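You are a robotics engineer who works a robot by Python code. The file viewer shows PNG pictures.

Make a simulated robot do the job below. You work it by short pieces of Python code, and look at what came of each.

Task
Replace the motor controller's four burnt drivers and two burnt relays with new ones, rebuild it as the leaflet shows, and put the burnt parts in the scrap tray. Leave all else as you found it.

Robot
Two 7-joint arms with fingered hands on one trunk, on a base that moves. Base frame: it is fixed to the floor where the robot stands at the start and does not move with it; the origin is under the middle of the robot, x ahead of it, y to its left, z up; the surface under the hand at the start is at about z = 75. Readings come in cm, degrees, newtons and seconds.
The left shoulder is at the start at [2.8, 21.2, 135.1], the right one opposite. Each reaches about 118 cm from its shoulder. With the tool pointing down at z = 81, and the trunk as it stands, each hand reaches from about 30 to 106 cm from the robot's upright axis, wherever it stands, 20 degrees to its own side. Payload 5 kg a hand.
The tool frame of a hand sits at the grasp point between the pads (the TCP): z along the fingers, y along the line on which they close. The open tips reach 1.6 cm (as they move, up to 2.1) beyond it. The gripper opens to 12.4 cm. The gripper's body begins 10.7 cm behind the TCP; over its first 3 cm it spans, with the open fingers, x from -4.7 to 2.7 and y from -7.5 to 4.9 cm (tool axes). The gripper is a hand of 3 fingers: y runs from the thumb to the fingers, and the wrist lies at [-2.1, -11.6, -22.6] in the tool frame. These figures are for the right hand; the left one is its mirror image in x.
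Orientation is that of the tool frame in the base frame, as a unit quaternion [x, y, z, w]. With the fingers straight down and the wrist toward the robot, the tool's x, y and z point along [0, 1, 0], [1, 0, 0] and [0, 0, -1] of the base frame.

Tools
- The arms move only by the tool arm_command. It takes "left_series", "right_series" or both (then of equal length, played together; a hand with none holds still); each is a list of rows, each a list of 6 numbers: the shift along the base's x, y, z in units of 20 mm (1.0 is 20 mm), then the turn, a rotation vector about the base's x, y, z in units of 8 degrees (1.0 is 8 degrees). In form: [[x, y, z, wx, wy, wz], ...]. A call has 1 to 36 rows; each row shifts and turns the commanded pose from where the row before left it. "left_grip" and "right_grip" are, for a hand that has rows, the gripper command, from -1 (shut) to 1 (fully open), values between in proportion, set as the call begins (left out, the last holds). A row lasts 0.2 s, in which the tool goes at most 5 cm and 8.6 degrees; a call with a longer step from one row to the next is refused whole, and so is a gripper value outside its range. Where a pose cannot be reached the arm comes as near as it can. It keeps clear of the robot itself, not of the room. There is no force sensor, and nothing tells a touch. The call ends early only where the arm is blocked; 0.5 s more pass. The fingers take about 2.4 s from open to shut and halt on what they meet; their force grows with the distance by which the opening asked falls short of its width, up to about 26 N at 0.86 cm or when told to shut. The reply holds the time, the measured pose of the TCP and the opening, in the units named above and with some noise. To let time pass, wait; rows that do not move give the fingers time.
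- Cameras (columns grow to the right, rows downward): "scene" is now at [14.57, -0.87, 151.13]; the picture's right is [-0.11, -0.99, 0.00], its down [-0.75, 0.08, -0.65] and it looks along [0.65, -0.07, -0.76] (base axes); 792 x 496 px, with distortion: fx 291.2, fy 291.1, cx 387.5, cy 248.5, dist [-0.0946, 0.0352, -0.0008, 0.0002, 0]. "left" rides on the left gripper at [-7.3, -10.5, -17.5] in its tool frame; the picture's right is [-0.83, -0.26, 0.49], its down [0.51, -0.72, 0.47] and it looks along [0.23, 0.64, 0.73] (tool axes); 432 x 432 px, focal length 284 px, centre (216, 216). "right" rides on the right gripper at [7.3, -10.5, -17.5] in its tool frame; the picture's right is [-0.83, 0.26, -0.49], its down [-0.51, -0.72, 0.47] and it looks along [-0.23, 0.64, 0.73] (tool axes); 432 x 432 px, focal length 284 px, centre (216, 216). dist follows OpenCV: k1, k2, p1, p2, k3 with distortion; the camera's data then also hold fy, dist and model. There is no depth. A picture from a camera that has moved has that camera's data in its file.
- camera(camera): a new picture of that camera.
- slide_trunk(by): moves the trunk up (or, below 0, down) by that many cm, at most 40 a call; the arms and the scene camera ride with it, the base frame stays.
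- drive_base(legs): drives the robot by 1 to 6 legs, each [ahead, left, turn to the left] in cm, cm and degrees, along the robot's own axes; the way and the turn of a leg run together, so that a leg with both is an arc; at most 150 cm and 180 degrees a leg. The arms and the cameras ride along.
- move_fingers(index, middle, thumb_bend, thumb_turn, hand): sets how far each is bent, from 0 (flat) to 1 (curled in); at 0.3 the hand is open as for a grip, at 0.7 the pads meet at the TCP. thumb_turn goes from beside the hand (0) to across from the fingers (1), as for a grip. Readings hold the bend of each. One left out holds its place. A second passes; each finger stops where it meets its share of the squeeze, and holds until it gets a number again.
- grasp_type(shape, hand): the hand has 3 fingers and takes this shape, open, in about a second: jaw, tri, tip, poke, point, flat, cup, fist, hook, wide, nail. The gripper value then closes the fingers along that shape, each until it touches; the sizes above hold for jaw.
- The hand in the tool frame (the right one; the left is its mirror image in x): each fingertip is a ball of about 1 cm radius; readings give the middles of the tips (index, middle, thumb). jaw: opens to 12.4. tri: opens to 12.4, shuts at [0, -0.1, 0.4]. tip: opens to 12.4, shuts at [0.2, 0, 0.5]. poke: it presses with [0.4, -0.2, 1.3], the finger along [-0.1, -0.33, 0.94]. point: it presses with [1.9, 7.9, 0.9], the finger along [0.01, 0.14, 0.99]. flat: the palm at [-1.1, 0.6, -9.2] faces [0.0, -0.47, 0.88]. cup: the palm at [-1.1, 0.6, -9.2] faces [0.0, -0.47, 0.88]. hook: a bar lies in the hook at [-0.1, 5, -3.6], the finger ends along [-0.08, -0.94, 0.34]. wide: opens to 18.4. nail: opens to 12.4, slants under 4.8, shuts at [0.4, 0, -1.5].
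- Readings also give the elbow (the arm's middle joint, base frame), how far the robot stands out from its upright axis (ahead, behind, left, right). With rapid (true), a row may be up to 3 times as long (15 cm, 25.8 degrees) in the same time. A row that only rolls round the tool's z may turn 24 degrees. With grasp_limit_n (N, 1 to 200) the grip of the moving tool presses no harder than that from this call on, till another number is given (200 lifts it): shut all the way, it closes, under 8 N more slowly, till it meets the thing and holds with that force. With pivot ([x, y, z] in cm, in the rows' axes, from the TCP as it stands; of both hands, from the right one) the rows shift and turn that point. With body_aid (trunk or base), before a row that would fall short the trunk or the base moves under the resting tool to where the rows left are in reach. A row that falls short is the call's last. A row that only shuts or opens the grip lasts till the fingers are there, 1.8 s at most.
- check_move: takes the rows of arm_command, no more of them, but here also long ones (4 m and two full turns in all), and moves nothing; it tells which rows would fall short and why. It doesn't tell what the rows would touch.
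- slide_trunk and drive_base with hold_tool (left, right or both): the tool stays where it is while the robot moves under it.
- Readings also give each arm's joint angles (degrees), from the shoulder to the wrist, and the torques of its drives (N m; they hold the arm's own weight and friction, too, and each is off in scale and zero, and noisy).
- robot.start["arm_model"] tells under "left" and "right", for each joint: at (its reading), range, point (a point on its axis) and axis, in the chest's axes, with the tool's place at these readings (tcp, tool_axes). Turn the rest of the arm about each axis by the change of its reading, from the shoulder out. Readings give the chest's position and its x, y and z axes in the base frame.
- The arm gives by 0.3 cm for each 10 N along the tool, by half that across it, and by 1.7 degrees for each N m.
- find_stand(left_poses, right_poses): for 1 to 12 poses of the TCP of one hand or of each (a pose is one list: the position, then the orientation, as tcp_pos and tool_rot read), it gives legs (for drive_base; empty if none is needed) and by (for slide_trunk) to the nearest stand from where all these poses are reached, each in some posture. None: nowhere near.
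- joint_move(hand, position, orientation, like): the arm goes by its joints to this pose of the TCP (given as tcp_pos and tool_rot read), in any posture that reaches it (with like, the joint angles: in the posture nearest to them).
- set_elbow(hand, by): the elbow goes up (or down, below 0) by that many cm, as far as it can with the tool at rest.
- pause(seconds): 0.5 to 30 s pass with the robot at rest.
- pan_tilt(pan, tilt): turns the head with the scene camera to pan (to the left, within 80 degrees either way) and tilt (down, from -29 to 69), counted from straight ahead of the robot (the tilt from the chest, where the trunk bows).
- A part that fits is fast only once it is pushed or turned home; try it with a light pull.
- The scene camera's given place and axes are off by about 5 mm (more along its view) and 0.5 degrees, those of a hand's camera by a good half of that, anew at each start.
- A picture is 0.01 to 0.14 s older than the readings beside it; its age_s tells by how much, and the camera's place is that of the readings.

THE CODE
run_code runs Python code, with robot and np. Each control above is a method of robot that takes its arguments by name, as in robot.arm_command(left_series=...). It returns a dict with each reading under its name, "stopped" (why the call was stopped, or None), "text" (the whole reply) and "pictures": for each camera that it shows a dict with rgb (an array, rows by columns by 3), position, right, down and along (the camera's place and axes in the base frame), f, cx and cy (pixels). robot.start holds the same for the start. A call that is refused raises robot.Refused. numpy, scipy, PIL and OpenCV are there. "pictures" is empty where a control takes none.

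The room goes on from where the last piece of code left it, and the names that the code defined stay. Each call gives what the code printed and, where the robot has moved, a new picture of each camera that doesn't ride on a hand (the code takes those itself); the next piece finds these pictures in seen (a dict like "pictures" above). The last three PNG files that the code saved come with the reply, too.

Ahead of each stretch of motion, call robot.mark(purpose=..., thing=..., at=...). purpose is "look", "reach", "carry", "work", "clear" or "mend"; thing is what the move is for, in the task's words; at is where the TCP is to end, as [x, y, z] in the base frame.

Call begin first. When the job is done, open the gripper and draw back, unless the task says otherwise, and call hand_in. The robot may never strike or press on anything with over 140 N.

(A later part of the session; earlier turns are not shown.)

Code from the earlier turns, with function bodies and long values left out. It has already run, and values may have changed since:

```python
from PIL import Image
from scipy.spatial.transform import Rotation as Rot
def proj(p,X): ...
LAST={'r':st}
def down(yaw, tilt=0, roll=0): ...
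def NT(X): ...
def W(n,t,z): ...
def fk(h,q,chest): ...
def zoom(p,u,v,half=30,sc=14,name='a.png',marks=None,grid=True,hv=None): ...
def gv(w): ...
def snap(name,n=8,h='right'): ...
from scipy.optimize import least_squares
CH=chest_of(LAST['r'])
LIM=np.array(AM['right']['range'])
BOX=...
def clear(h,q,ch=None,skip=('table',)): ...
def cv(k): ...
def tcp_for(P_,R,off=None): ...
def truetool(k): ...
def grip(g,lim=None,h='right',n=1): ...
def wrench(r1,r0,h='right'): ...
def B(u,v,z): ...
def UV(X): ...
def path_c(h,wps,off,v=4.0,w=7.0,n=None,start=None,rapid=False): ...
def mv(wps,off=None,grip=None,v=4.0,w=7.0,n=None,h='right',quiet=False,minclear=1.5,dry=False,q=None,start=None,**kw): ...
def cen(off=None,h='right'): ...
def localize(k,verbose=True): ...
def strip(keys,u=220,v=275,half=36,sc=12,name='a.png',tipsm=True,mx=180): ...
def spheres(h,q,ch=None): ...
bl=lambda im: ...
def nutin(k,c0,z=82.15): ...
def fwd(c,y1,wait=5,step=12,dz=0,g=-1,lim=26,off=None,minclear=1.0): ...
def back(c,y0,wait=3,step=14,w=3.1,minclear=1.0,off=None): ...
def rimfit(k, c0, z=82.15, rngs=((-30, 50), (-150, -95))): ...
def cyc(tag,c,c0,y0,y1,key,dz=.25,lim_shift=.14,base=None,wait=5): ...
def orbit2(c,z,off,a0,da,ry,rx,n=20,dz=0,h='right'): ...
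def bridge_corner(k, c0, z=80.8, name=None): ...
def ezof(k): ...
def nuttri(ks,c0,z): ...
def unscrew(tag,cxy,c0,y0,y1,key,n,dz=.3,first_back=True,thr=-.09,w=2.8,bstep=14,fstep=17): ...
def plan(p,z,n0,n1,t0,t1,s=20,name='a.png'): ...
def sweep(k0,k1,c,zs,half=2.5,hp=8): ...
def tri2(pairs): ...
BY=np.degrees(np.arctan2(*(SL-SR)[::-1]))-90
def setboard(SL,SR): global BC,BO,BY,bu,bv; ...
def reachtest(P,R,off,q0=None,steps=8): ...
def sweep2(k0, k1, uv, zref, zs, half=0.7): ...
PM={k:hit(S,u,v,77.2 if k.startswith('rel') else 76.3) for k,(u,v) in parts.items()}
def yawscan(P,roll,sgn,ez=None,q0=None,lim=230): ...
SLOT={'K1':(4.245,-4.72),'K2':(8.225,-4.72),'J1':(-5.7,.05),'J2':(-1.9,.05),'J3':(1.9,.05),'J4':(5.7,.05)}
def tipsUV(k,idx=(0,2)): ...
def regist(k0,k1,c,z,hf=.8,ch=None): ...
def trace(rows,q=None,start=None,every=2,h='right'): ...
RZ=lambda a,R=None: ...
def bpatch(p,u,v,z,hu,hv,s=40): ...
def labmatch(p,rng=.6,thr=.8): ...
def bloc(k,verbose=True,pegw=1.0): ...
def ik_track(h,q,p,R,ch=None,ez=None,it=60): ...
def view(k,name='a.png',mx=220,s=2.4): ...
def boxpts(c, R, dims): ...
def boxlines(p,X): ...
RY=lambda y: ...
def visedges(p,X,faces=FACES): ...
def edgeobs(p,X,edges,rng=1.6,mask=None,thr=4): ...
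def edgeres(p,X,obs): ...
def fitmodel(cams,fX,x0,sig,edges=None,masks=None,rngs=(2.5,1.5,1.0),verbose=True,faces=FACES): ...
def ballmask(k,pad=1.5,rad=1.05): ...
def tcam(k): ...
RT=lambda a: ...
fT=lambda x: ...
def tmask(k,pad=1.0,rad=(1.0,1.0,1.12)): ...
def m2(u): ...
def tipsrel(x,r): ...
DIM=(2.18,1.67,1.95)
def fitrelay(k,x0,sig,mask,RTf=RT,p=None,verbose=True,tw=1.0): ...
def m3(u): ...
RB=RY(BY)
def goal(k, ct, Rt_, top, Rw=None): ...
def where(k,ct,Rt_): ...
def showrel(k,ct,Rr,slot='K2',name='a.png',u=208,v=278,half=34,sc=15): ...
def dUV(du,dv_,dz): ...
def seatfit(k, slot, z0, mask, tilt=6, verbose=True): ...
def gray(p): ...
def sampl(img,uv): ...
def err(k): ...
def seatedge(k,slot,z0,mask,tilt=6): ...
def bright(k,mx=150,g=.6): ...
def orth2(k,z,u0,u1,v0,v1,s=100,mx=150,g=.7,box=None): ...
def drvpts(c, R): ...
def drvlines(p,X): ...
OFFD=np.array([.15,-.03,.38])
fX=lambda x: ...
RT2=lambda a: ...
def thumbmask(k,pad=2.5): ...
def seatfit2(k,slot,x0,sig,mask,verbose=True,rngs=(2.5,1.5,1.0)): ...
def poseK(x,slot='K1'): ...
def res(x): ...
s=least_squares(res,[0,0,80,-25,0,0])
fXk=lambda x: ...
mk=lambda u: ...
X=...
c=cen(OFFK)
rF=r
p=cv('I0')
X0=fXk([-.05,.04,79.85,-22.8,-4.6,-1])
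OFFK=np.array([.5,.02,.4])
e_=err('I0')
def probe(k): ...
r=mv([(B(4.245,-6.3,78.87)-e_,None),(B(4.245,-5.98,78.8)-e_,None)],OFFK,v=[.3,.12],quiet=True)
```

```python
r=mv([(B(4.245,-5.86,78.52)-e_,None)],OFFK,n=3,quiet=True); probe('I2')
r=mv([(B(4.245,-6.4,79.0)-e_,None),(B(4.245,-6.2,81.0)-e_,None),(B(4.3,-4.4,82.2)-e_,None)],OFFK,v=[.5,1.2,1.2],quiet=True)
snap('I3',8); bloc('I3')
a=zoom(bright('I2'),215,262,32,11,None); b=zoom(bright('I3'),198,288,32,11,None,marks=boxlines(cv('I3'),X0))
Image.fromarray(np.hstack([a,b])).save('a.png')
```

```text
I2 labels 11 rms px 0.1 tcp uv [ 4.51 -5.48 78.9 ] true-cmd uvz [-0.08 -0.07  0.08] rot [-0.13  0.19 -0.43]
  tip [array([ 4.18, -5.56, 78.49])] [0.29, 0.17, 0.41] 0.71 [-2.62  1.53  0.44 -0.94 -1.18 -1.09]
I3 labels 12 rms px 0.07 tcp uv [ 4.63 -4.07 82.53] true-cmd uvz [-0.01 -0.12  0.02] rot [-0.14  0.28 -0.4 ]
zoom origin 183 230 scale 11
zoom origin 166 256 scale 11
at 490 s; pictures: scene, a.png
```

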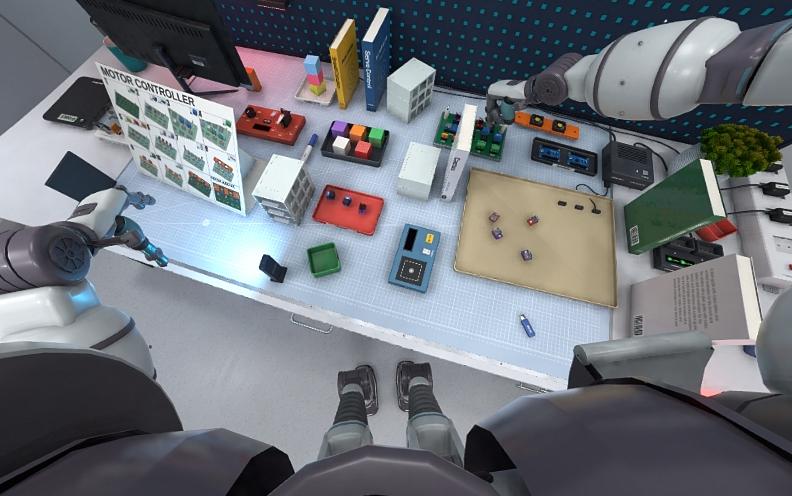

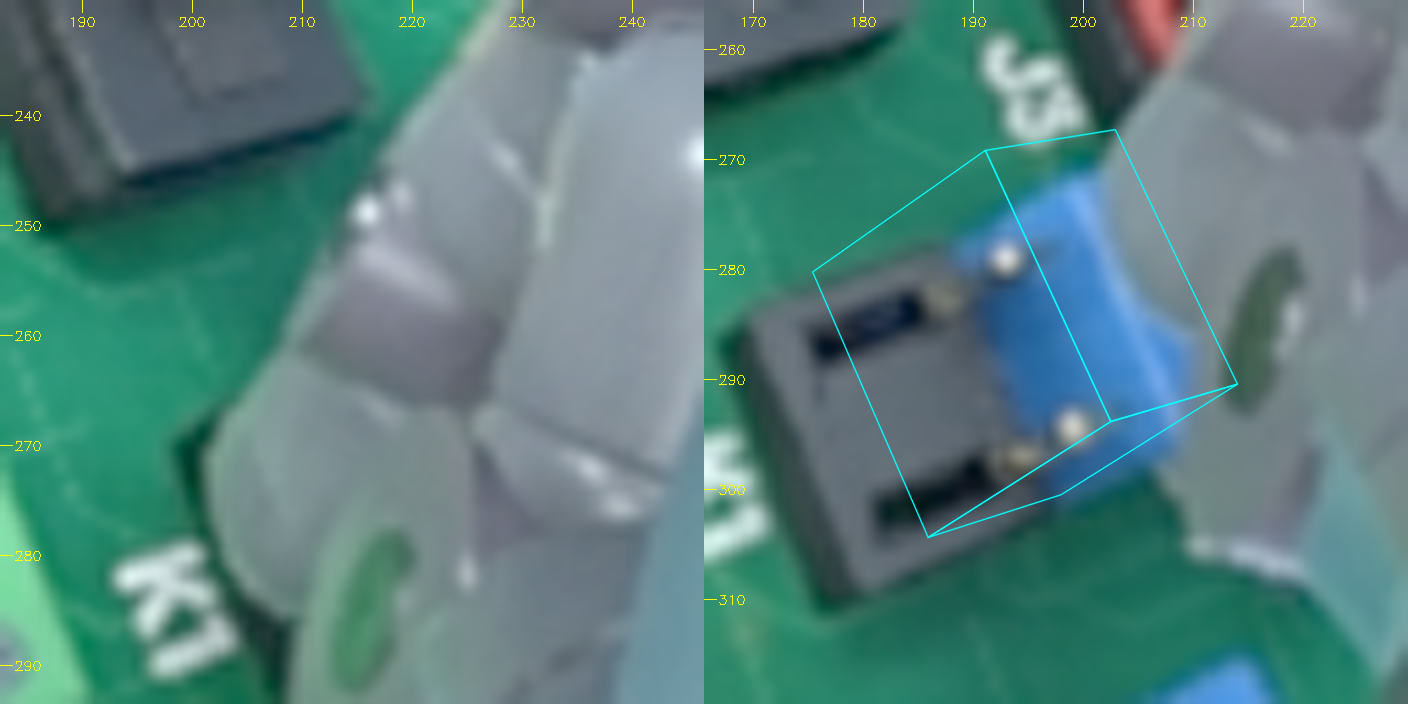

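```python
p=cv('I3')
def relpts(x):
    R=RB*Rot.from_rotvec(np.radians([0,0,x[5]]))*Rot.from_rotvec(np.radians([0,x[4],0]))*Rot.from_rotvec(np.radians([x[3],0,0])); c_=B(x[0],x[1],x[2])+R.apply([0,0,DIM[2]/2]); return c_,R
PIN=np.array([[-.7,-.42,-2.6],[.7,-.42,-2.6],[-.7,.42,-2.6],[.7,.42,-2.6]])
def res(x):
    c_,R=relpts(x); X=boxpts(c_,R,DIM); U=proj(p,X); Q=proj(p,c_+R.apply(PIN))
    return np.r_[(Q-[[193,279],[199,294.3],[186.8,282.6],[193.6,297]]).ravel(),U[4]-[199.3,271.8],U[5]-[208.7,296.5],(UV(c_+R.apply(PIN[2:].mean(0)))[2]-77.45)/.1]
s=least_squares(res,[4.2,-2.8,77.5,-100,0,0]); print(s.x.round(2),s.fun.round(1)); xl=s.x
c_,R=relpts(xl); X=boxpts(c_,R,DIM); print([UV(a).round(2) for a in X]); print([UV(a).round(2) for a in c_+R.apply(PIN)])
zoom(bright('I3'),198,286,26,19,'a.png',marks=boxlines(p,X)+list(proj(p,c_+R.apply(PIN))));
sc=robot.camera(camera='scene')['pictures']['scene']; zoom(sc,485,130,30,14,'b.png');
print(BOX['wall'],BOX['hook'])
```

```text
[   4.2    -2.43   77.55 -101.17    2.68    0.09] [-0.1  0.3 -0.1  0.5  0.5 -0.3 -0.6  0.4  0.2  0.   0.1 -0.9  0. ]
[array([ 3.14, -1.32, 78.23]), array([ 5.32, -1.31, 78.13]), array([ 5.24, -1.64, 76.49]), array([ 3.06, -1.64, 76.59]), array([ 3.16, -3.23, 78.61]), array([ 5.34, -3.22, 78.5 ]), array([ 5.26, -3.55, 76.87]), array([ 3.09, -3.55, 76.97])]
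[array([ 3.54, -3.95, 78.31]), array([ 4.94, -3.94, 78.24]), array([ 3.5 , -4.11, 77.48]), array([ 4.9 , -4.11, 77.42])]
zoom origin 172 260 scale 19
zoom origin 455 100 scale 14
((124.5, -80, 75), (140, 150, 200)) ((np.float64(122.6), np.float64(21.5), np.float64(77.0)), (127, np.float64(22.9), np.float64(79.5)))
at 490 s; pictures: a.png, b.png
```

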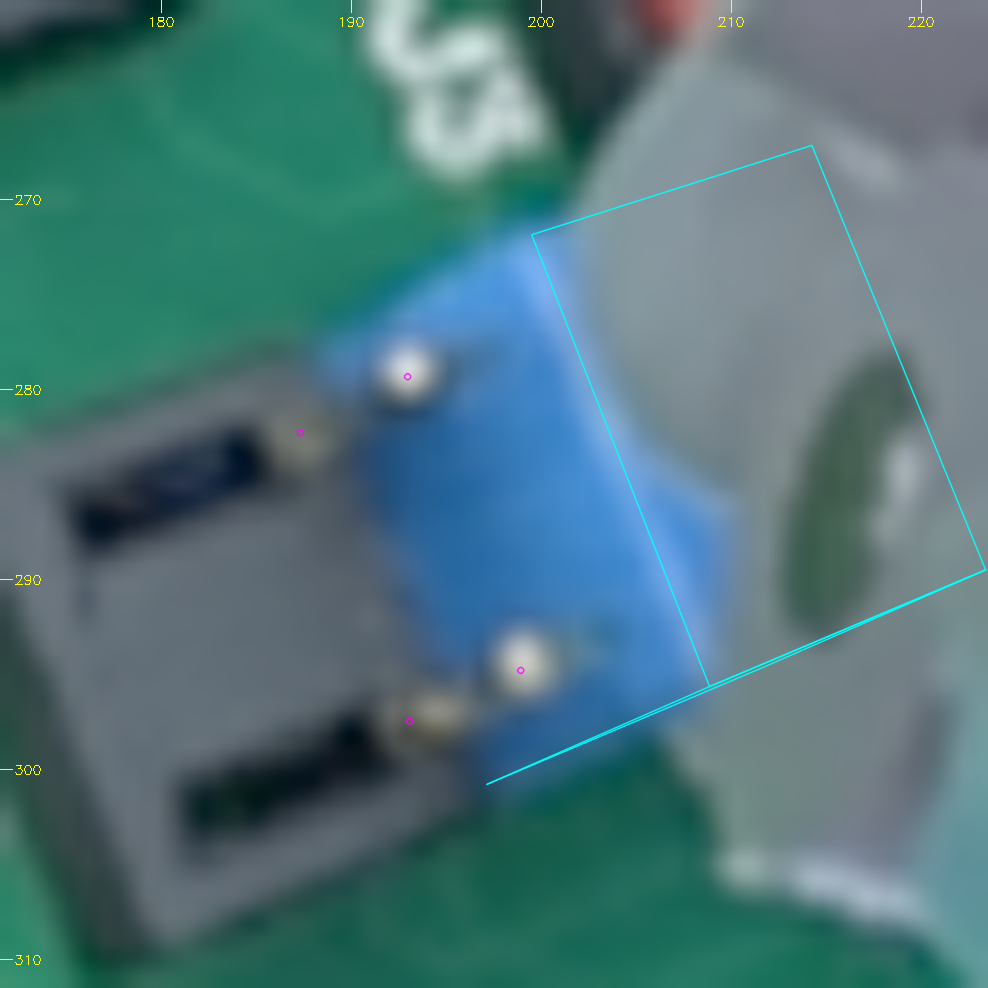

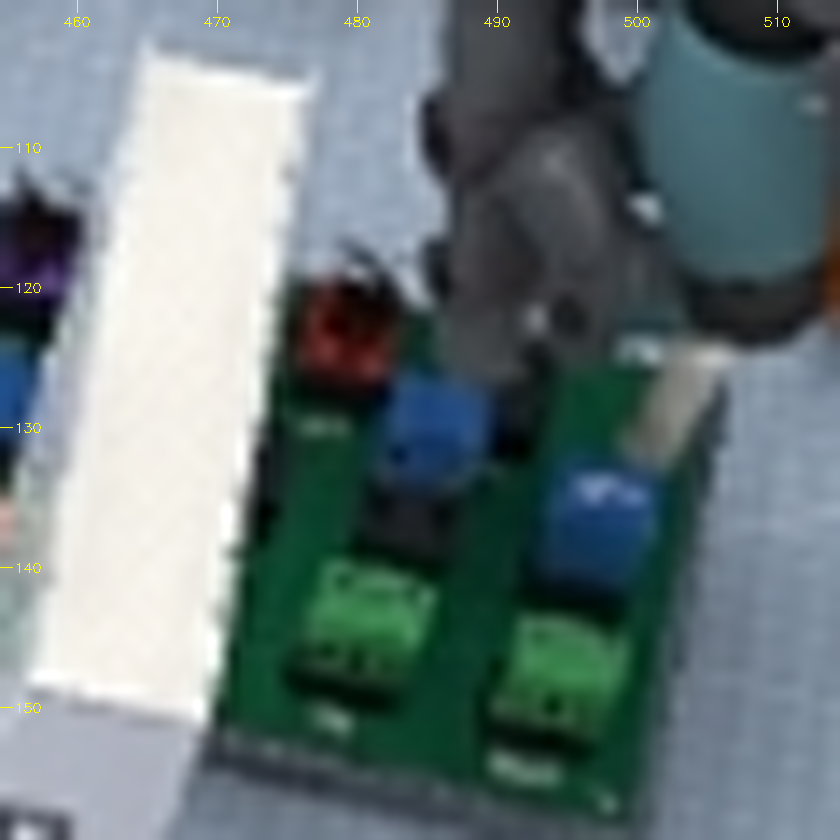

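```python
RL=down(BY+90-5,0,12); PL=B(4.2,-2.48,77.9)
w4=[(B(4.2,-2.6,83.6),RL),(PL,RL)]
rows4,end4=path_c('right',w4,OFFD,3,8.4); q4=trace(rows4,every=3)
PS=W(88,16,77.1)
w5=[(PL+[0,0,5],None),(W(100,23,85),down(62,0,-5)),(W(92,18,82),down(62,0,-40)),(PS+[0,0,2],down(62,0,-58)),(PS,None)]
rows5,end5=path_c('right',w5,OFFD,4,8.4,start=end4); q5=trace(rows5,q=q4,start=end4,every=2)
X_,r_=spheres('right',q5); print(np.c_[[NT(a) for a in X_],r_].round(1))
print(BOX['green'],BOX['ferns'],BOX['btray'])
sc=robot.camera(camera='scene')['pictures']['scene']; plan(sc,75.3,55,110,-15,45,18,'a.png');
```

```text
0 [105.3  30.   82.9] 26 q [  97   55 -119   80   96  -19   -4] elbow [ 72.   -4.7 130.2] (7.0, 'book', 14) 0.0
3 [106.2  30.3  83.9] 46 q [ 86  52 -98  65 126 -43 -53] elbow [ 72.2  -2.5 124.8] (12.4, 'book', 14) 0.0
6 [106.7  30.4  82.9] 62 q [ 83  44 -93  47 134 -63 -74] elbow [ 74.1   3.8 121.8] (7.8, 'wall', 2) 0.0
8 [106.7  30.4  78.2] 62 q [ 79  40 -92  39 135 -63 -79] elbow [ 74.    6.8 118.9] (7.9, 'wall', 0) 0.0
0 [106.7  30.4  80.5] 62 q [ 81  42 -93  43 134 -63 -76] elbow [ 74.1   5.3 120.3] (7.8, 'wall', 2) 0.0
2 [105.3  28.6  84.4] 62 q [ 84  51 -94  61 130 -54 -71] elbow [ 72.3  -2.  124. ] (11.2, 'wall', 2) 0.0
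4 [99.7 22.7 85.4] 62 q [ 85  66 -98  84 119 -37 -68] elbow [ 66.1 -12.4 127.4] (10.0, 'book', 18) 0.0
6 [96.  20.3 84.5] 62 q [  85   75 -104   99   97  -19  -56] elbow [ 61.6 -17.2 129.3] (10.5, 'book', 21) 0.0
8 [92.7 18.4 82.8] 62 q [ 59  79 -84 108  25 -11  -1] elbow [ 56.6 -20.5 126.8] (11.0, 'ferns', 6) 0.0
10 [88.6 16.4 80.8] 62 q [ 15  78 -45 112 -39 -19  43] elbow [ 50.6 -22.8 122.5] (6.1, 'ferns', 7) 0.0
12 [87.8 16.1 77.4] 62 q [  7  72 -40 109 -58 -22  51] elbow [ 48.2 -22.3 118.1] (3.4, 'ferns', 7) 0.0
[[ 68.7   4.8  89.3   4.2]
 [ 68.7   6.3  91.2   4.2]
 [ 68.7   7.9  93.1   4.2]
 [ 65.9   2.4  94.8   4.5]
 [ 64.1  -0.1  97.3   5. ]
 [ 62.2  -2.7  99.7   6.3]
 [ 60.4  -5.3 102.1   6.8]
 [ 58.5  -7.9 104.5   6.6]
 [ 56.2 -11.1 107.6   5.2]
 [ 53.4 -15.  111.2   5. ]
 [ 50.7 -18.9 114.9   5.5]
 [ 48.4 -22.1 117.9   7. ]
 [ 44.7 -14.1 121.5   6.5]
 [ 41.2  -5.8 124.9   6.5]
 [ 68.1   7.5  80.5   2.6]
 [ 67.7   7.5  84.6   2.2]
 [ 73.5  10.4  87.7   4.2]
 [ 78.   15.   84.6   4. ]
 [ 81.5  19.   82.1   2.9]
 [ 80.6  12.2  81.7   2.3]
 [ 83.5  12.3  79.8   1.6]
 [ 84.3  20.2  79.8   1.6]]
((78, -22, 75), (97, -17.5, 100)) ((50.5, -20, 75), (70, -17, 100.5)) ((100, -7, 75), (109.8, 14.3, 78))
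at 490 s; pictures: a.png
```

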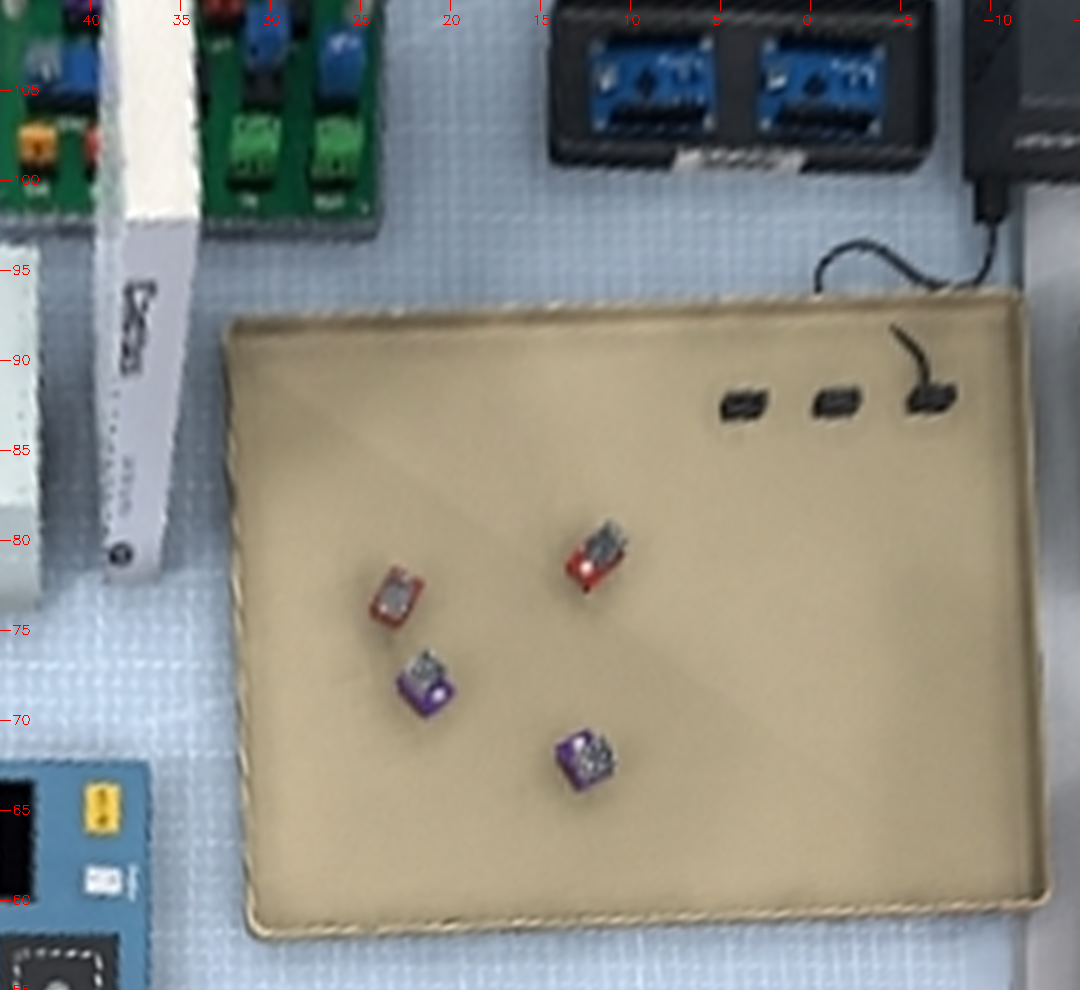

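```python
for k in ['redA','redB','purA','purB']:
    n_,t_,_=NT(PM[k]); BOX['m'+k]=((n_-2,t_-2,75),(n_+2,t_+2,77.4))
def simpath(w,off,q,start,v=4,wr=8.4):
    rows,end=path_c('right',w,off,v,wr,start=start); p,R=start; Q=[];C=[];E=[]
    for row in rows:
        p=p+row[:3]*2; R=Rot.from_rotvec(np.radians(row[3:]*8))*R; q,e=ik_track('right',q,p,R); Q.append(q); C.append(clear('right',q)); E.append(e)
    Q=np.array(Q); return len(rows),min(C),round(np.abs(Q[:,5]).min()),round(np.minimum(Q-LIM[:,0],LIM[:,1]-Q).min()),round(max(E),1),Q[-1],end
for (n_,t_) in [(87,12),(87,18),(87,24),(82,3),(76,2)]:
  for yaw in (0,20,40):
    PS=W(n_,t_,77.1)
    w5=[(PL+[0,0,5],None),(W(98,22,86),down((62+yaw)/2-10,0,-5)),(PS+[0,0,7],down(yaw,0,-35)),(PS+[0,0,2],down(yaw,0,-58)),(PS,None)]
    o=simpath(w5,OFFD,q4,end4); print(n_,t_,yaw,o[:5],o[5].round(),clear('right',o[5]),NT(fk('right',o[5],CH)[2][3]))
```

```text
87 12 0 (16, (1.0, 'mpurA', 14), 23, 21, np.float64(0.0)) [  78.   58. -120.  110.   -1.  -93.   69.] (1.0, 'mpurA', 14) [ 68.1  -7.8 121.5]
87 12 20 (15, (0.9, 'mredB', 20), 23, 22, np.float64(0.0)) [  72.   66. -117.  113.  -21.  -78.   61.] (0.9, 'mredB', 20) [ 63.4 -13.7 122.3]
87 12 40 (14, (0.5, 'mpurB', 14), 21, 24, np.float64(0.0)) [  66.   74. -112.  113.  -39.  -57.   60.] (0.5, 'mpurB', 14) [ 58.7 -18.4 124.3]
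87 18 0 (16, (2.4, 'mredA', 19), 23, 17, np.float64(0.0)) [  79.   51. -120.  108.    3.  -97.   69.] (2.4, 'mredA', 19) [ 70.4  -3.1 120.1]
87 18 20 (14, (1.8, 'mpurA', 14), 23, 22, np.float64(0.0)) [  72.   60. -116.  113.  -17.  -82.   59.] (1.8, 'mpurA', 14) [ 66.   -9.8 120.2]
87 18 40 (13, (1.4, 'mpurB', 14), 22, 23, np.float64(0.0)) [  64.   69. -108.  114.  -34.  -61.   54.] (1.4, 'mpurB', 14) [ 60.8 -15.8 121.4]
87 24 0 (16, (-1.2, 'book', 16), 23, 14, np.float64(0.0)) [  80.   45. -119.  106.    7. -100.   69.] (-1.2, 'book', 16) [ 72.5   2.1 119. ]
87 24 20 (14, (2.1, 'mredA', 19), 23, 22, np.float64(0.0)) [  73.   54. -115.  112.  -13.  -87.   58.] (2.1, 'mredA', 19) [ 68.5  -5.2 118.4]
87 24 40 (13, (2.0, 'mredA', 19), 22, 23, np.float64(0.0)) [  64.   63. -106.  114.  -30.  -65.   50.] (2.0, 'mredA', 19) [ 63.1 -12.3 118.8]
82 3 0 (19, (0.9, 'mpurB', 14), 23, 19, np.float64(0.0)) [  76.   68. -124.  115.   -9.  -91.   72.] (0.9, 'mpurB', 14) [ 63.2 -14.4 123.9]
82 3 20 (18, (1.9, 'mredB', 18), 23, 19, np.float64(0.0)) [  75.   75. -127.  117.  -29.  -76.   68.] (1.9, 'mredB', 18) [ 59.2 -18.5 126.1]
82 3 40 (17, (1.7, 'mredB', 21), 18, 3, np.float64(0.0)) [  87.   80. -144.  114.  -50.  -60.   73.] (1.7, 'mredB', 21) [ 56.9 -20.8 129.5]
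76 2 0 (20, (2.1, 'mredB', 18), 23, 13, np.float64(0.0)) [  74.   69. -127.  120.  -12.  -96.   75.] (2.1, 'mredB', 18) [ 62.  -15.5 123.6]
76 2 20 (19, (2.2, 'mredB', 21), 23, 12, np.float64(0.0)) [  76.   76. -135.  121.  -33.  -82.   71.] (2.2, 'mredB', 21) [ 58.6 -19.  126.3]
76 2 40 (18, (3.0, 'mredB', 21), 18, 3, np.float64(0.0)) [  82.   82. -144.  118.  -54.  -65.   72.] (3.0, 'mredB', 21) [ 54.7 -22.2 129.4]
at 490 s; pictures: none, as the robot has not moved
```

```python
robot.mark(purpose='mend',thing='pick up the fallen new relay',at=tcp_for(PL,RL,OFFD).round(1).tolist())
r=mv([(B(4.2,-2.9,83.8),RL)],OFFD,v=3,w=8.4)
r=robot.grasp_type(shape='tip',hand='right'); LAST['r']=r
e_=err('I3')
r=mv([(B(4.2,-2.6,83.4)-e_,None),(B(4.2,-2.5,81.2)-e_,None)],OFFD,v=[.07,.5],grip=gv(3.2),grasp_limit_n=26)
snap('I4',8); bloc('I4'); print(tipsUV('I4'))
p=cv('I4'); c_,R=relpts(xl); X=boxpts(c_,R,DIM)
zoom(bright('I4'),200,285,40,13,'a.png',marks=boxlines(p,X)+list(proj(p,c_+R.apply(PIN))));
```

```text
sim rows 7 min clear (6.9, 'book', 14) at 0 ikerr 0.01 limit margin [ 73.  68.  28.  48.  31.  53. 100.] end q [ 84.  45. -93.  50. 133. -62. -72.] elbow [ 74.    2.8 122.6]
right t 491.4 tcp [109.76, -12.11, 84.08] err [-0.14  0.14 -0.06] [-0.1  0.1 -0.6] w 0.0 elbow [69.21, -25.73, 122.29] q [82.6, 45.4, -91.3, 50.2, 131.1, -62.0, -70.9]
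   tips [0.49, 0.03, 0.38] [0.82, -0.45, -4.99] tq [36.82, 9.99, 14.72, -1.32, 1.41, -0.61, 0.23]
sim rows 15 min clear (7.6, 'wall', 2) at 10 ikerr 0.01 limit margin [87. 65. 56. 42. 32. 52. 97.] end q [ 81.  42. -91.  44. 132. -63. -75.] elbow [ 74.    4.7 120.5]
right t 497.5 tcp [110.43, -12.41, 81.41] err [ 0.05  0.05 -0.11] [-0.2  0.3 -0.6] w 3.07 elbow [70.13, -23.99, 121.07] q [81.4, 42.8, -92.2, 45.4, 133.1, -62.1, -74.0]
   tips [0.1, 2.5, 0.47] [0.07, -2.74, 0.33] tq [37.01, 10.98, 14.09, -0.36, 1.44, -0.72, 0.32]
I4 labels 10 rms px 0.15 tcp uv [ 4.2  -2.22 81.51] true-cmd uvz [ 0.   -0.07 -0.01] rot [-0.13  0.33 -0.32]
[array([ 1.69, -2.19, 81.06]), array([ 6.92, -2.61, 81.21])]
zoom origin 160 245 scale 13
at 498 s; pictures: scene, a.png
```

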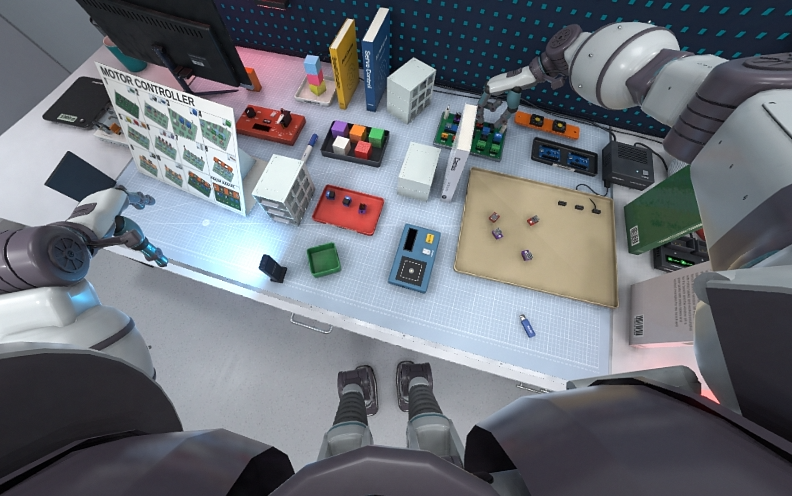

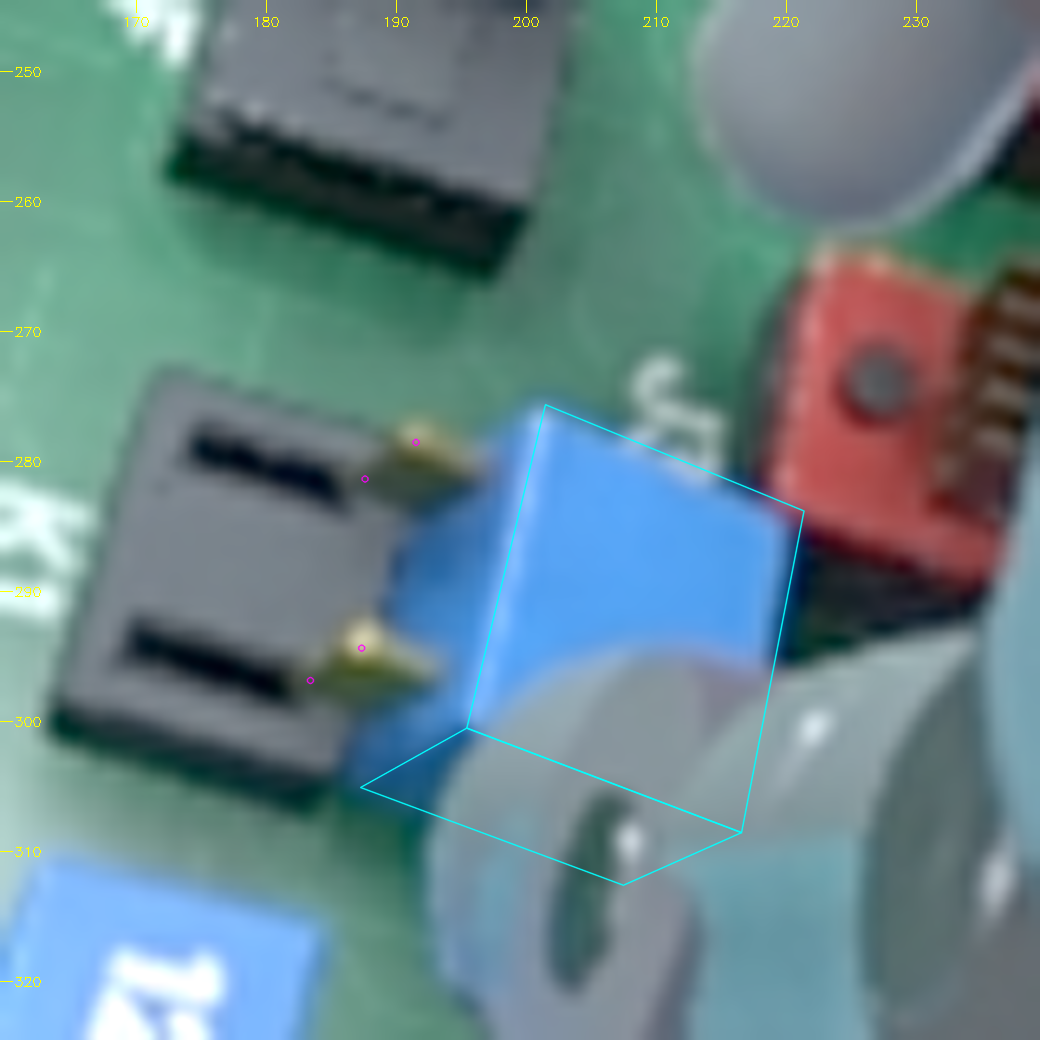

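```python
e_=err('I4'); RL=down(BY+90-3,0,12)
r=mv([(B(4.15,-2.6,79.6)-e_,RL),(B(4.15,-2.6,77.95)-e_,RL)],OFFD,v=[.9,.6],grip=gv(2.8)); rF=r
snap('I5',6); bloc('I5'); print(tipsUV('I5'))
c_,R=relpts(xl); X=boxpts(c_,R,DIM)
a=zoom(bright('I5'),215,278,34,10,None,marks=boxlines(cv('I5'),X))
r=grip(-1,7)
snap('I6',6); bloc('I6'); print(tipsUV('I6'))
b=zoom(bright('I6'),215,278,34,10,None,marks=boxlines(cv('I6'),X)); Image.fromarray(np.hstack([a,b])).save('a.png')
```

```text
sim rows 6 min clear (7.5, 'wall', 2) at 1 ikerr 0.01 limit margin [89. 62. 55. 36. 30. 50. 92.] end q [ 79.  39. -91.  38. 134. -65. -80.] elbow [ 74.1   7.5 118.7]
right t 499.0 tcp [110.22, -12.03, 78.34] err [-0.05  0.31  0.04] [-0.1  0.3 -0.4] w 2.85 elbow [71.34, -21.58, 118.55] q [78.8, 39.2, -90.4, 38.9, 133.2, -64.4, -79.0]
   tips [0.16, 2.42, 0.53] [-0.01, -2.57, 0.25] tq [37.4, 11.27, 12.57, -1.64, 1.32, -0.74, 0.31]
I5 labels 9 rms px 0.16 tcp uv [ 4.08 -2.37 78.36] true-cmd uvz [-0.05 -0.07  0.06] rot [-0.08  0.27 -0.28]
[array([ 1.65, -2.5 , 77.86]), array([ 6.65, -2.56, 78.12])]
zoom origin 181 244 scale 10
grip 500.3 1.75 [[0.17, 1.67, 0.48], [-1.3, -0.57, -6.24], [0.01, -2.12, 0.38]] [110.2, -12.06, 78.31] None
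I6 labels 9 rms px 0.18 tcp uv [ 4.13 -2.37 78.33] true-cmd uvz [ 0.   -0.07  0.03] rot [-0.16  0.25 -0.28]
[array([ 2.45, -2.54, 77.89]), array([ 6.25, -2.58, 77.97])]
zoom origin 181 244 scale 10
at 500 s; pictures: scene, a.png
```

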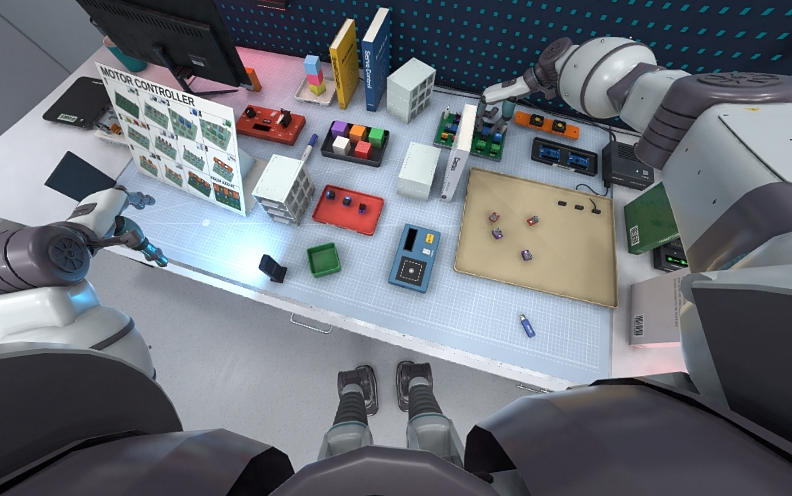

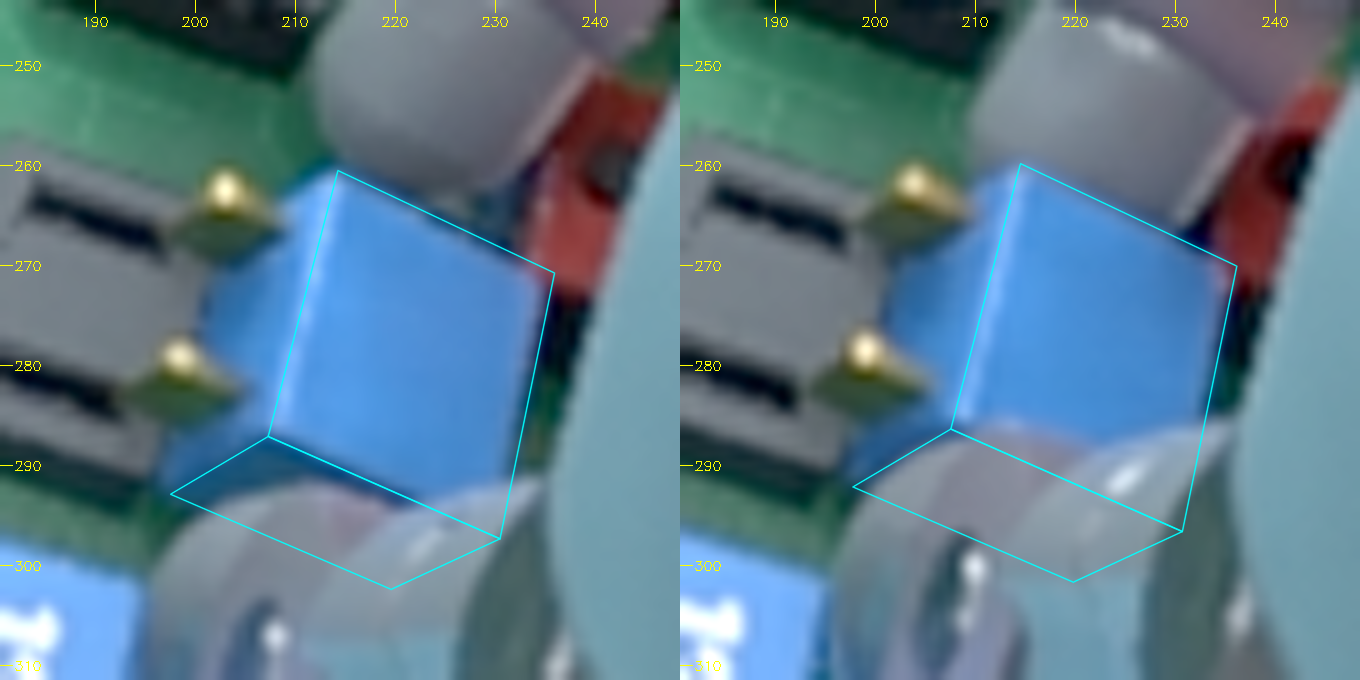

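```python
pt,Rt=truetool('I6'); c_,R=relpts(xl); ctL=Rt.inv().apply(c_-pt); RrL=Rt.inv()*R
OFFL=np.array([.1,-.2,.42])
BL=np.array([[-.7,-.5,-2.63],[.7,-.5,-2.63],[-.7,.5,-2.63],[.7,.5,-2.63]])
RS=down(25,0,-58); low=RS.apply(ctL+RrL.apply(BL)-OFFL); print('blade corners from pinch',low.round(2)); print('relay up',(RS*RrL).apply([0,0,1]).round(2),'relay right',(RS*RrL).apply([1,0,0]).round(2))
ZM=75.45; PS=W(87,20,ZM-low[:,2].min()+.6); print(NT(PS))
c=cen(OFFL)
w5=[(c+[0,0,1.5],None),(c+[0,0,5],None),(W(98,23,86),down(35,0,-5)),(PS+[0,0,7],down(25,0,-35)),(PS+[0,0,2.5],RS),(PS,None)]
rows5,end5=path_c('right',w5,OFFL,[.7,2.5,4,4,3,1.2],8.0); trace(rows5,every=2)
print(robot.check_move(right_series=rows5.tolist())['text'])
```

```text
blade corners from pinch [[ 0.25  1.12 -1.2 ]
 [-0.98  0.45 -1.14]
 [ 0.64  0.36 -1.71]
 [-0.58 -0.31 -1.66]]
relay up [ 0.28 -0.44  0.86] relay right [-0.87 -0.48  0.04]
[87.  20.  77.8]
0 [106.7  30.4  78.4] 64 q [ 79  39 -90  38 133 -65 -80] elbow [ 74.1   7.3 118.6] (7.5, 'wall', 0) 0.0
2 [106.7  30.4  80.2] 64 q [ 80  41 -91  41 133 -65 -78] elbow [ 74.1   6.1 119.7] (7.5, 'wall', 2) 0.0
4 [106.2  29.8  84.3] 59 q [ 83  49 -93  57 129 -55 -67] elbow [ 73.   -0.1 123.2] (10.0, 'wall', 2) 0.0
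6 [101.9  25.7  86. ] 45 q [  89   63 -102   82  113  -34  -42] elbow [ 68.2 -10.  128. ] (10.6, 'book', 18) 0.0
8 [96.5 22.5 86.4] 34 q [  94   72 -112  101   64  -25    9] elbow [ 63.8 -15.4 131. ] (9.1, 'book', 18) 0.0
10 [89.4 20.7 85.9] 29 q [  84   76 -106  118   18  -42   43] elbow [ 60.3 -18.3 129.3] (8.9, 'book', 18) 0.0
12 [87.  20.3 84.6] 25 q [  77   72 -107  123   -3  -62   52] elbow [ 61.7 -16.5 126.4] (8.1, 'book', 18) 0.0
14 [86.9 20.3 81. ] 25 q [  72   64 -110  118  -17  -77   53] elbow [ 64.5 -12.2 121.5] (5.5, 'mredA', 20) 0.0
16 [86.9 20.4 78.6] 25 q [  70   62 -111  115  -20  -79   54] elbow [ 65.  -10.8 119.8] (3.1, 'mpurA', 14) 0.0
17 [86.9 20.4 78.1] 25 q [  69   61 -111  114  -20  -79   55] elbow [ 65.  -10.6 119.5] (2.7, 'mredA', 19) 0.0
every row is in reach
right fingertips at the last pose, as now bent (base frame): [[89.8, -13.6, 77.6], [85.8, -10.1, 82.4], [86.4, -15.2, 77.8]]
at 500 s; pictures: scene
```

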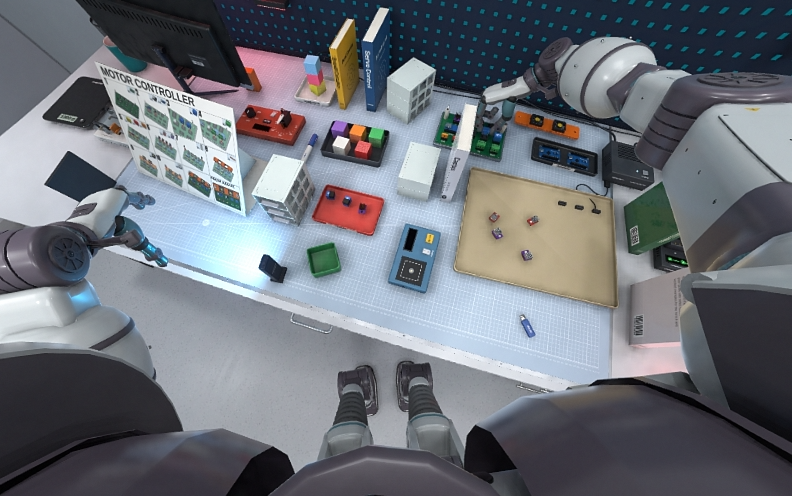

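```python
robot.mark(purpose='mend',thing='stand the new relay on its blades on the mat',at=tcp_for(PS-[0,0,.8],RS,OFFL).round(1).tolist())
r=mv(w5,OFFL,v=[.7,2.5,4,4,3,1.2],w=8.0); rF=r
snap('I7',8); localize('I7'); view('I7','b.png')
def showheld(k,ct,Rr,name='a.png',mx=220,u=212,v=278):
    p=cv(k); pt,Rt=truetool(k); X=boxpts(pt+Rt.apply(ct),Rt*Rr,DIM); Q=pt+Rt.apply(ct+Rr.apply(BL)); G=Q.copy(); G[:,2]=ZM
    return zoom(bright(k,mx,.7),u,v,32,15,name,marks=boxlines(p,X)+list(proj(p,Q))+[proj(p,G[[0,1,3,2,0]])])
showheld('I7',ctL,RrL);
```

```text
sim rows 18 min clear (2.7, 'mredA', 19) at 17 ikerr 0.01 limit margin [76. 62. 35. 21. 31. 36. 92.] end q [  69.   61. -111.  114.  -20.  -79.   55.] elbow [ 65.  -10.6 119.5]
right t 504.7 tcp [88.2, -14.04, 77.92] err [ 0.06  0.11 -0.15] [ 0.2 -0.1 -0.4] w 1.7 elbow [56.18, -34.4, 119.09] q [68.2, 61.1, -109.9, 114.2, -20.4, -79.1, 54.5]
   tips [0.17, 1.67, 0.48] [-0.05, -2.01, 0.5] tq [20.12, 14.73, 12.97, 6.44, -1.3, -1.38, 0.31]
I7 pegs 48 rms 0.14 dv [ 0.04 -0.05  0.   -0.06  0.16 -0.06] true [ 88.2  -13.99  77.95] true-cmd [ 0.06  0.16 -0.12] [ 0.2  -0.08 -0.33]
zoom origin 180 246 scale 15
at 505 s; pictures: scene, b.png, a.png
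```

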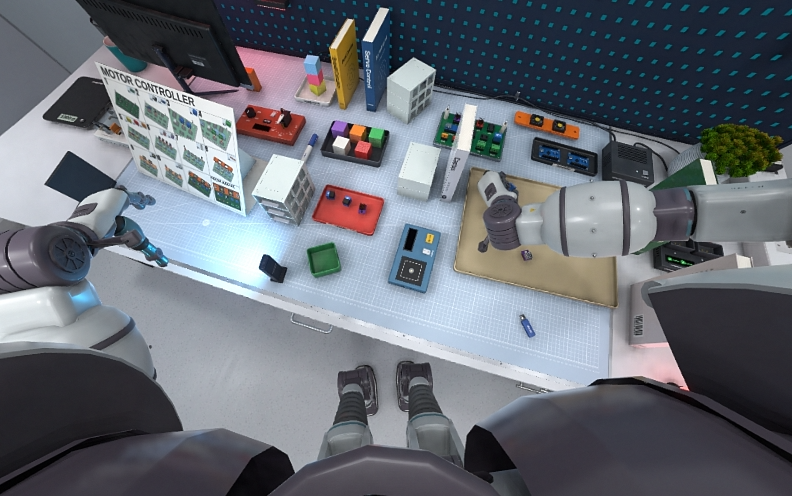

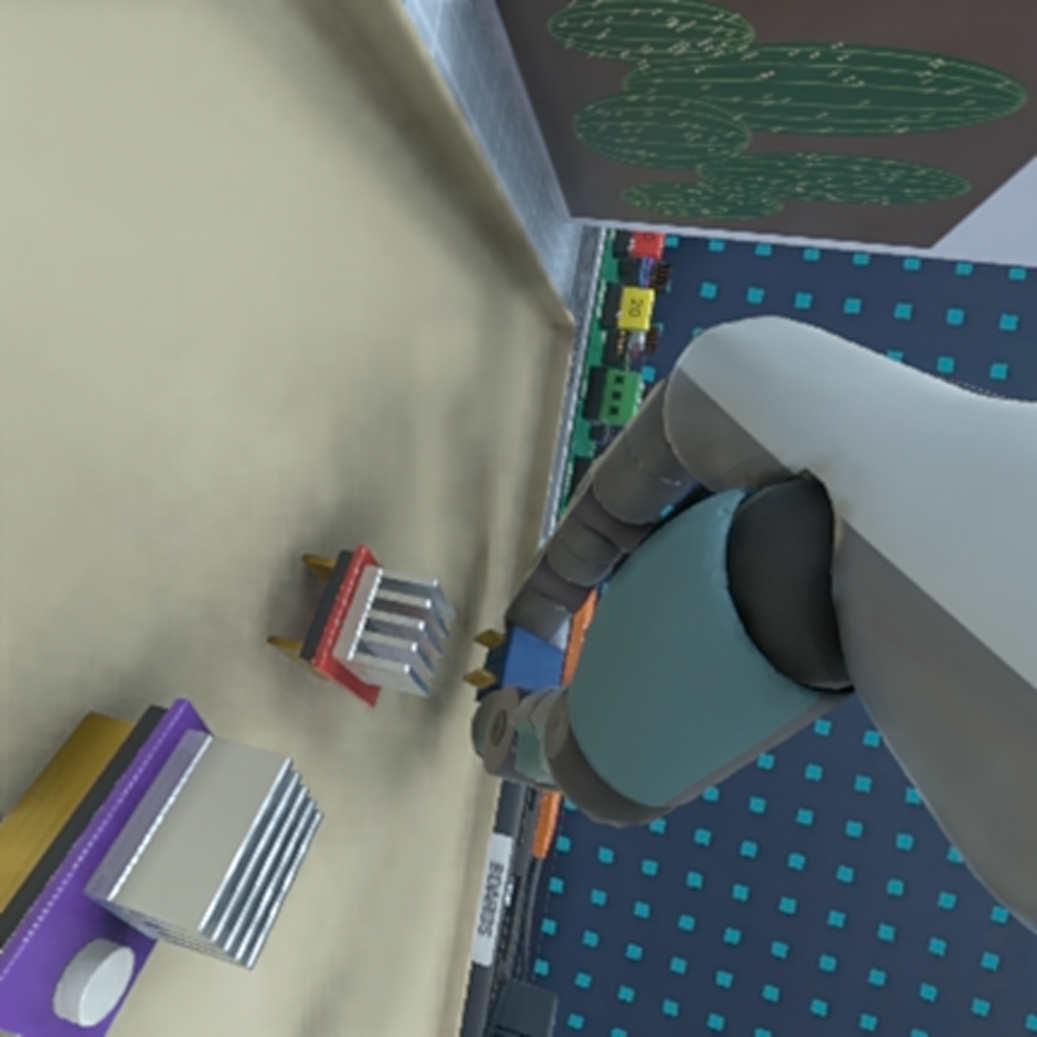

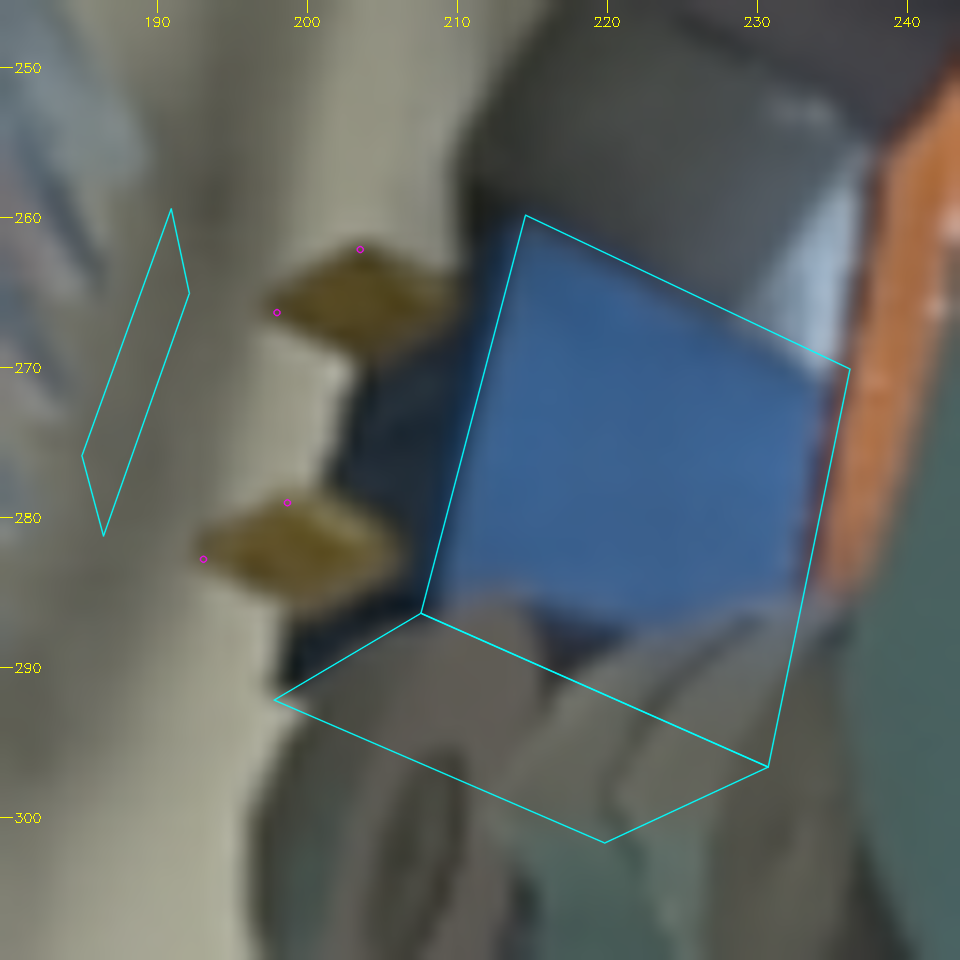

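```python
c=cen(OFFL); fw=np.array([-.54,.85,0]); piv=c-[0,0,.48+1.69]
def arc(a,rad=1.58): return piv+rad*(np.sin(np.radians(a))*fw+np.cos(np.radians(a))*np.array([0,0,1]))
r=mv([(arc(0),None),(arc(8),None),(arc(16),None)],OFFL,v=[.25,.2,.2],grip=-1,grasp_limit_n=4,minclear=1.0)
snap('I8',8); localize('I8'); print(wrench(r,rF)[0])
showheld('I8',ctL,RrL);
```

```text
sim rows 6 min clear (2.0, 'mredA', 19) at 3 ikerr 0.0 limit margin [102.  84.  37.  30. 143.  36. 117.] end q [  68.   61. -110.  114.  -21.  -79.   55.] elbow [ 64.9 -10.4 118.8]
right t 506.1 tcp [87.92, -13.73, 77.31] err [ 0.02  0.05 -0.11] [ 0.3 -0.2 -0.3] w 1.69 elbow [56.02, -34.1, 118.8] q [67.5, 60.5, -109.8, 113.7, -20.8, -79.5, 54.8]
   tips [0.27, 1.66, 0.66] [0.04, -2.06, 0.29] tq [17.42, 13.89, 11.71, 6.68, -0.76, -0.99, 0.52]
I8 pegs 45 rms 0.16 dv [ 0.04 -0.09  0.01 -0.04  0.12 -0.08] true [ 88.01 -13.69  77.49] true-cmd [0.11 0.09 0.07] [ 0.18 -0.11 -0.39]
[-1.32  1.15 -3.53 -0.12 -0.31 -0.11]
zoom origin 180 246 scale 15
at 506 s; pictures: scene, a.png
```

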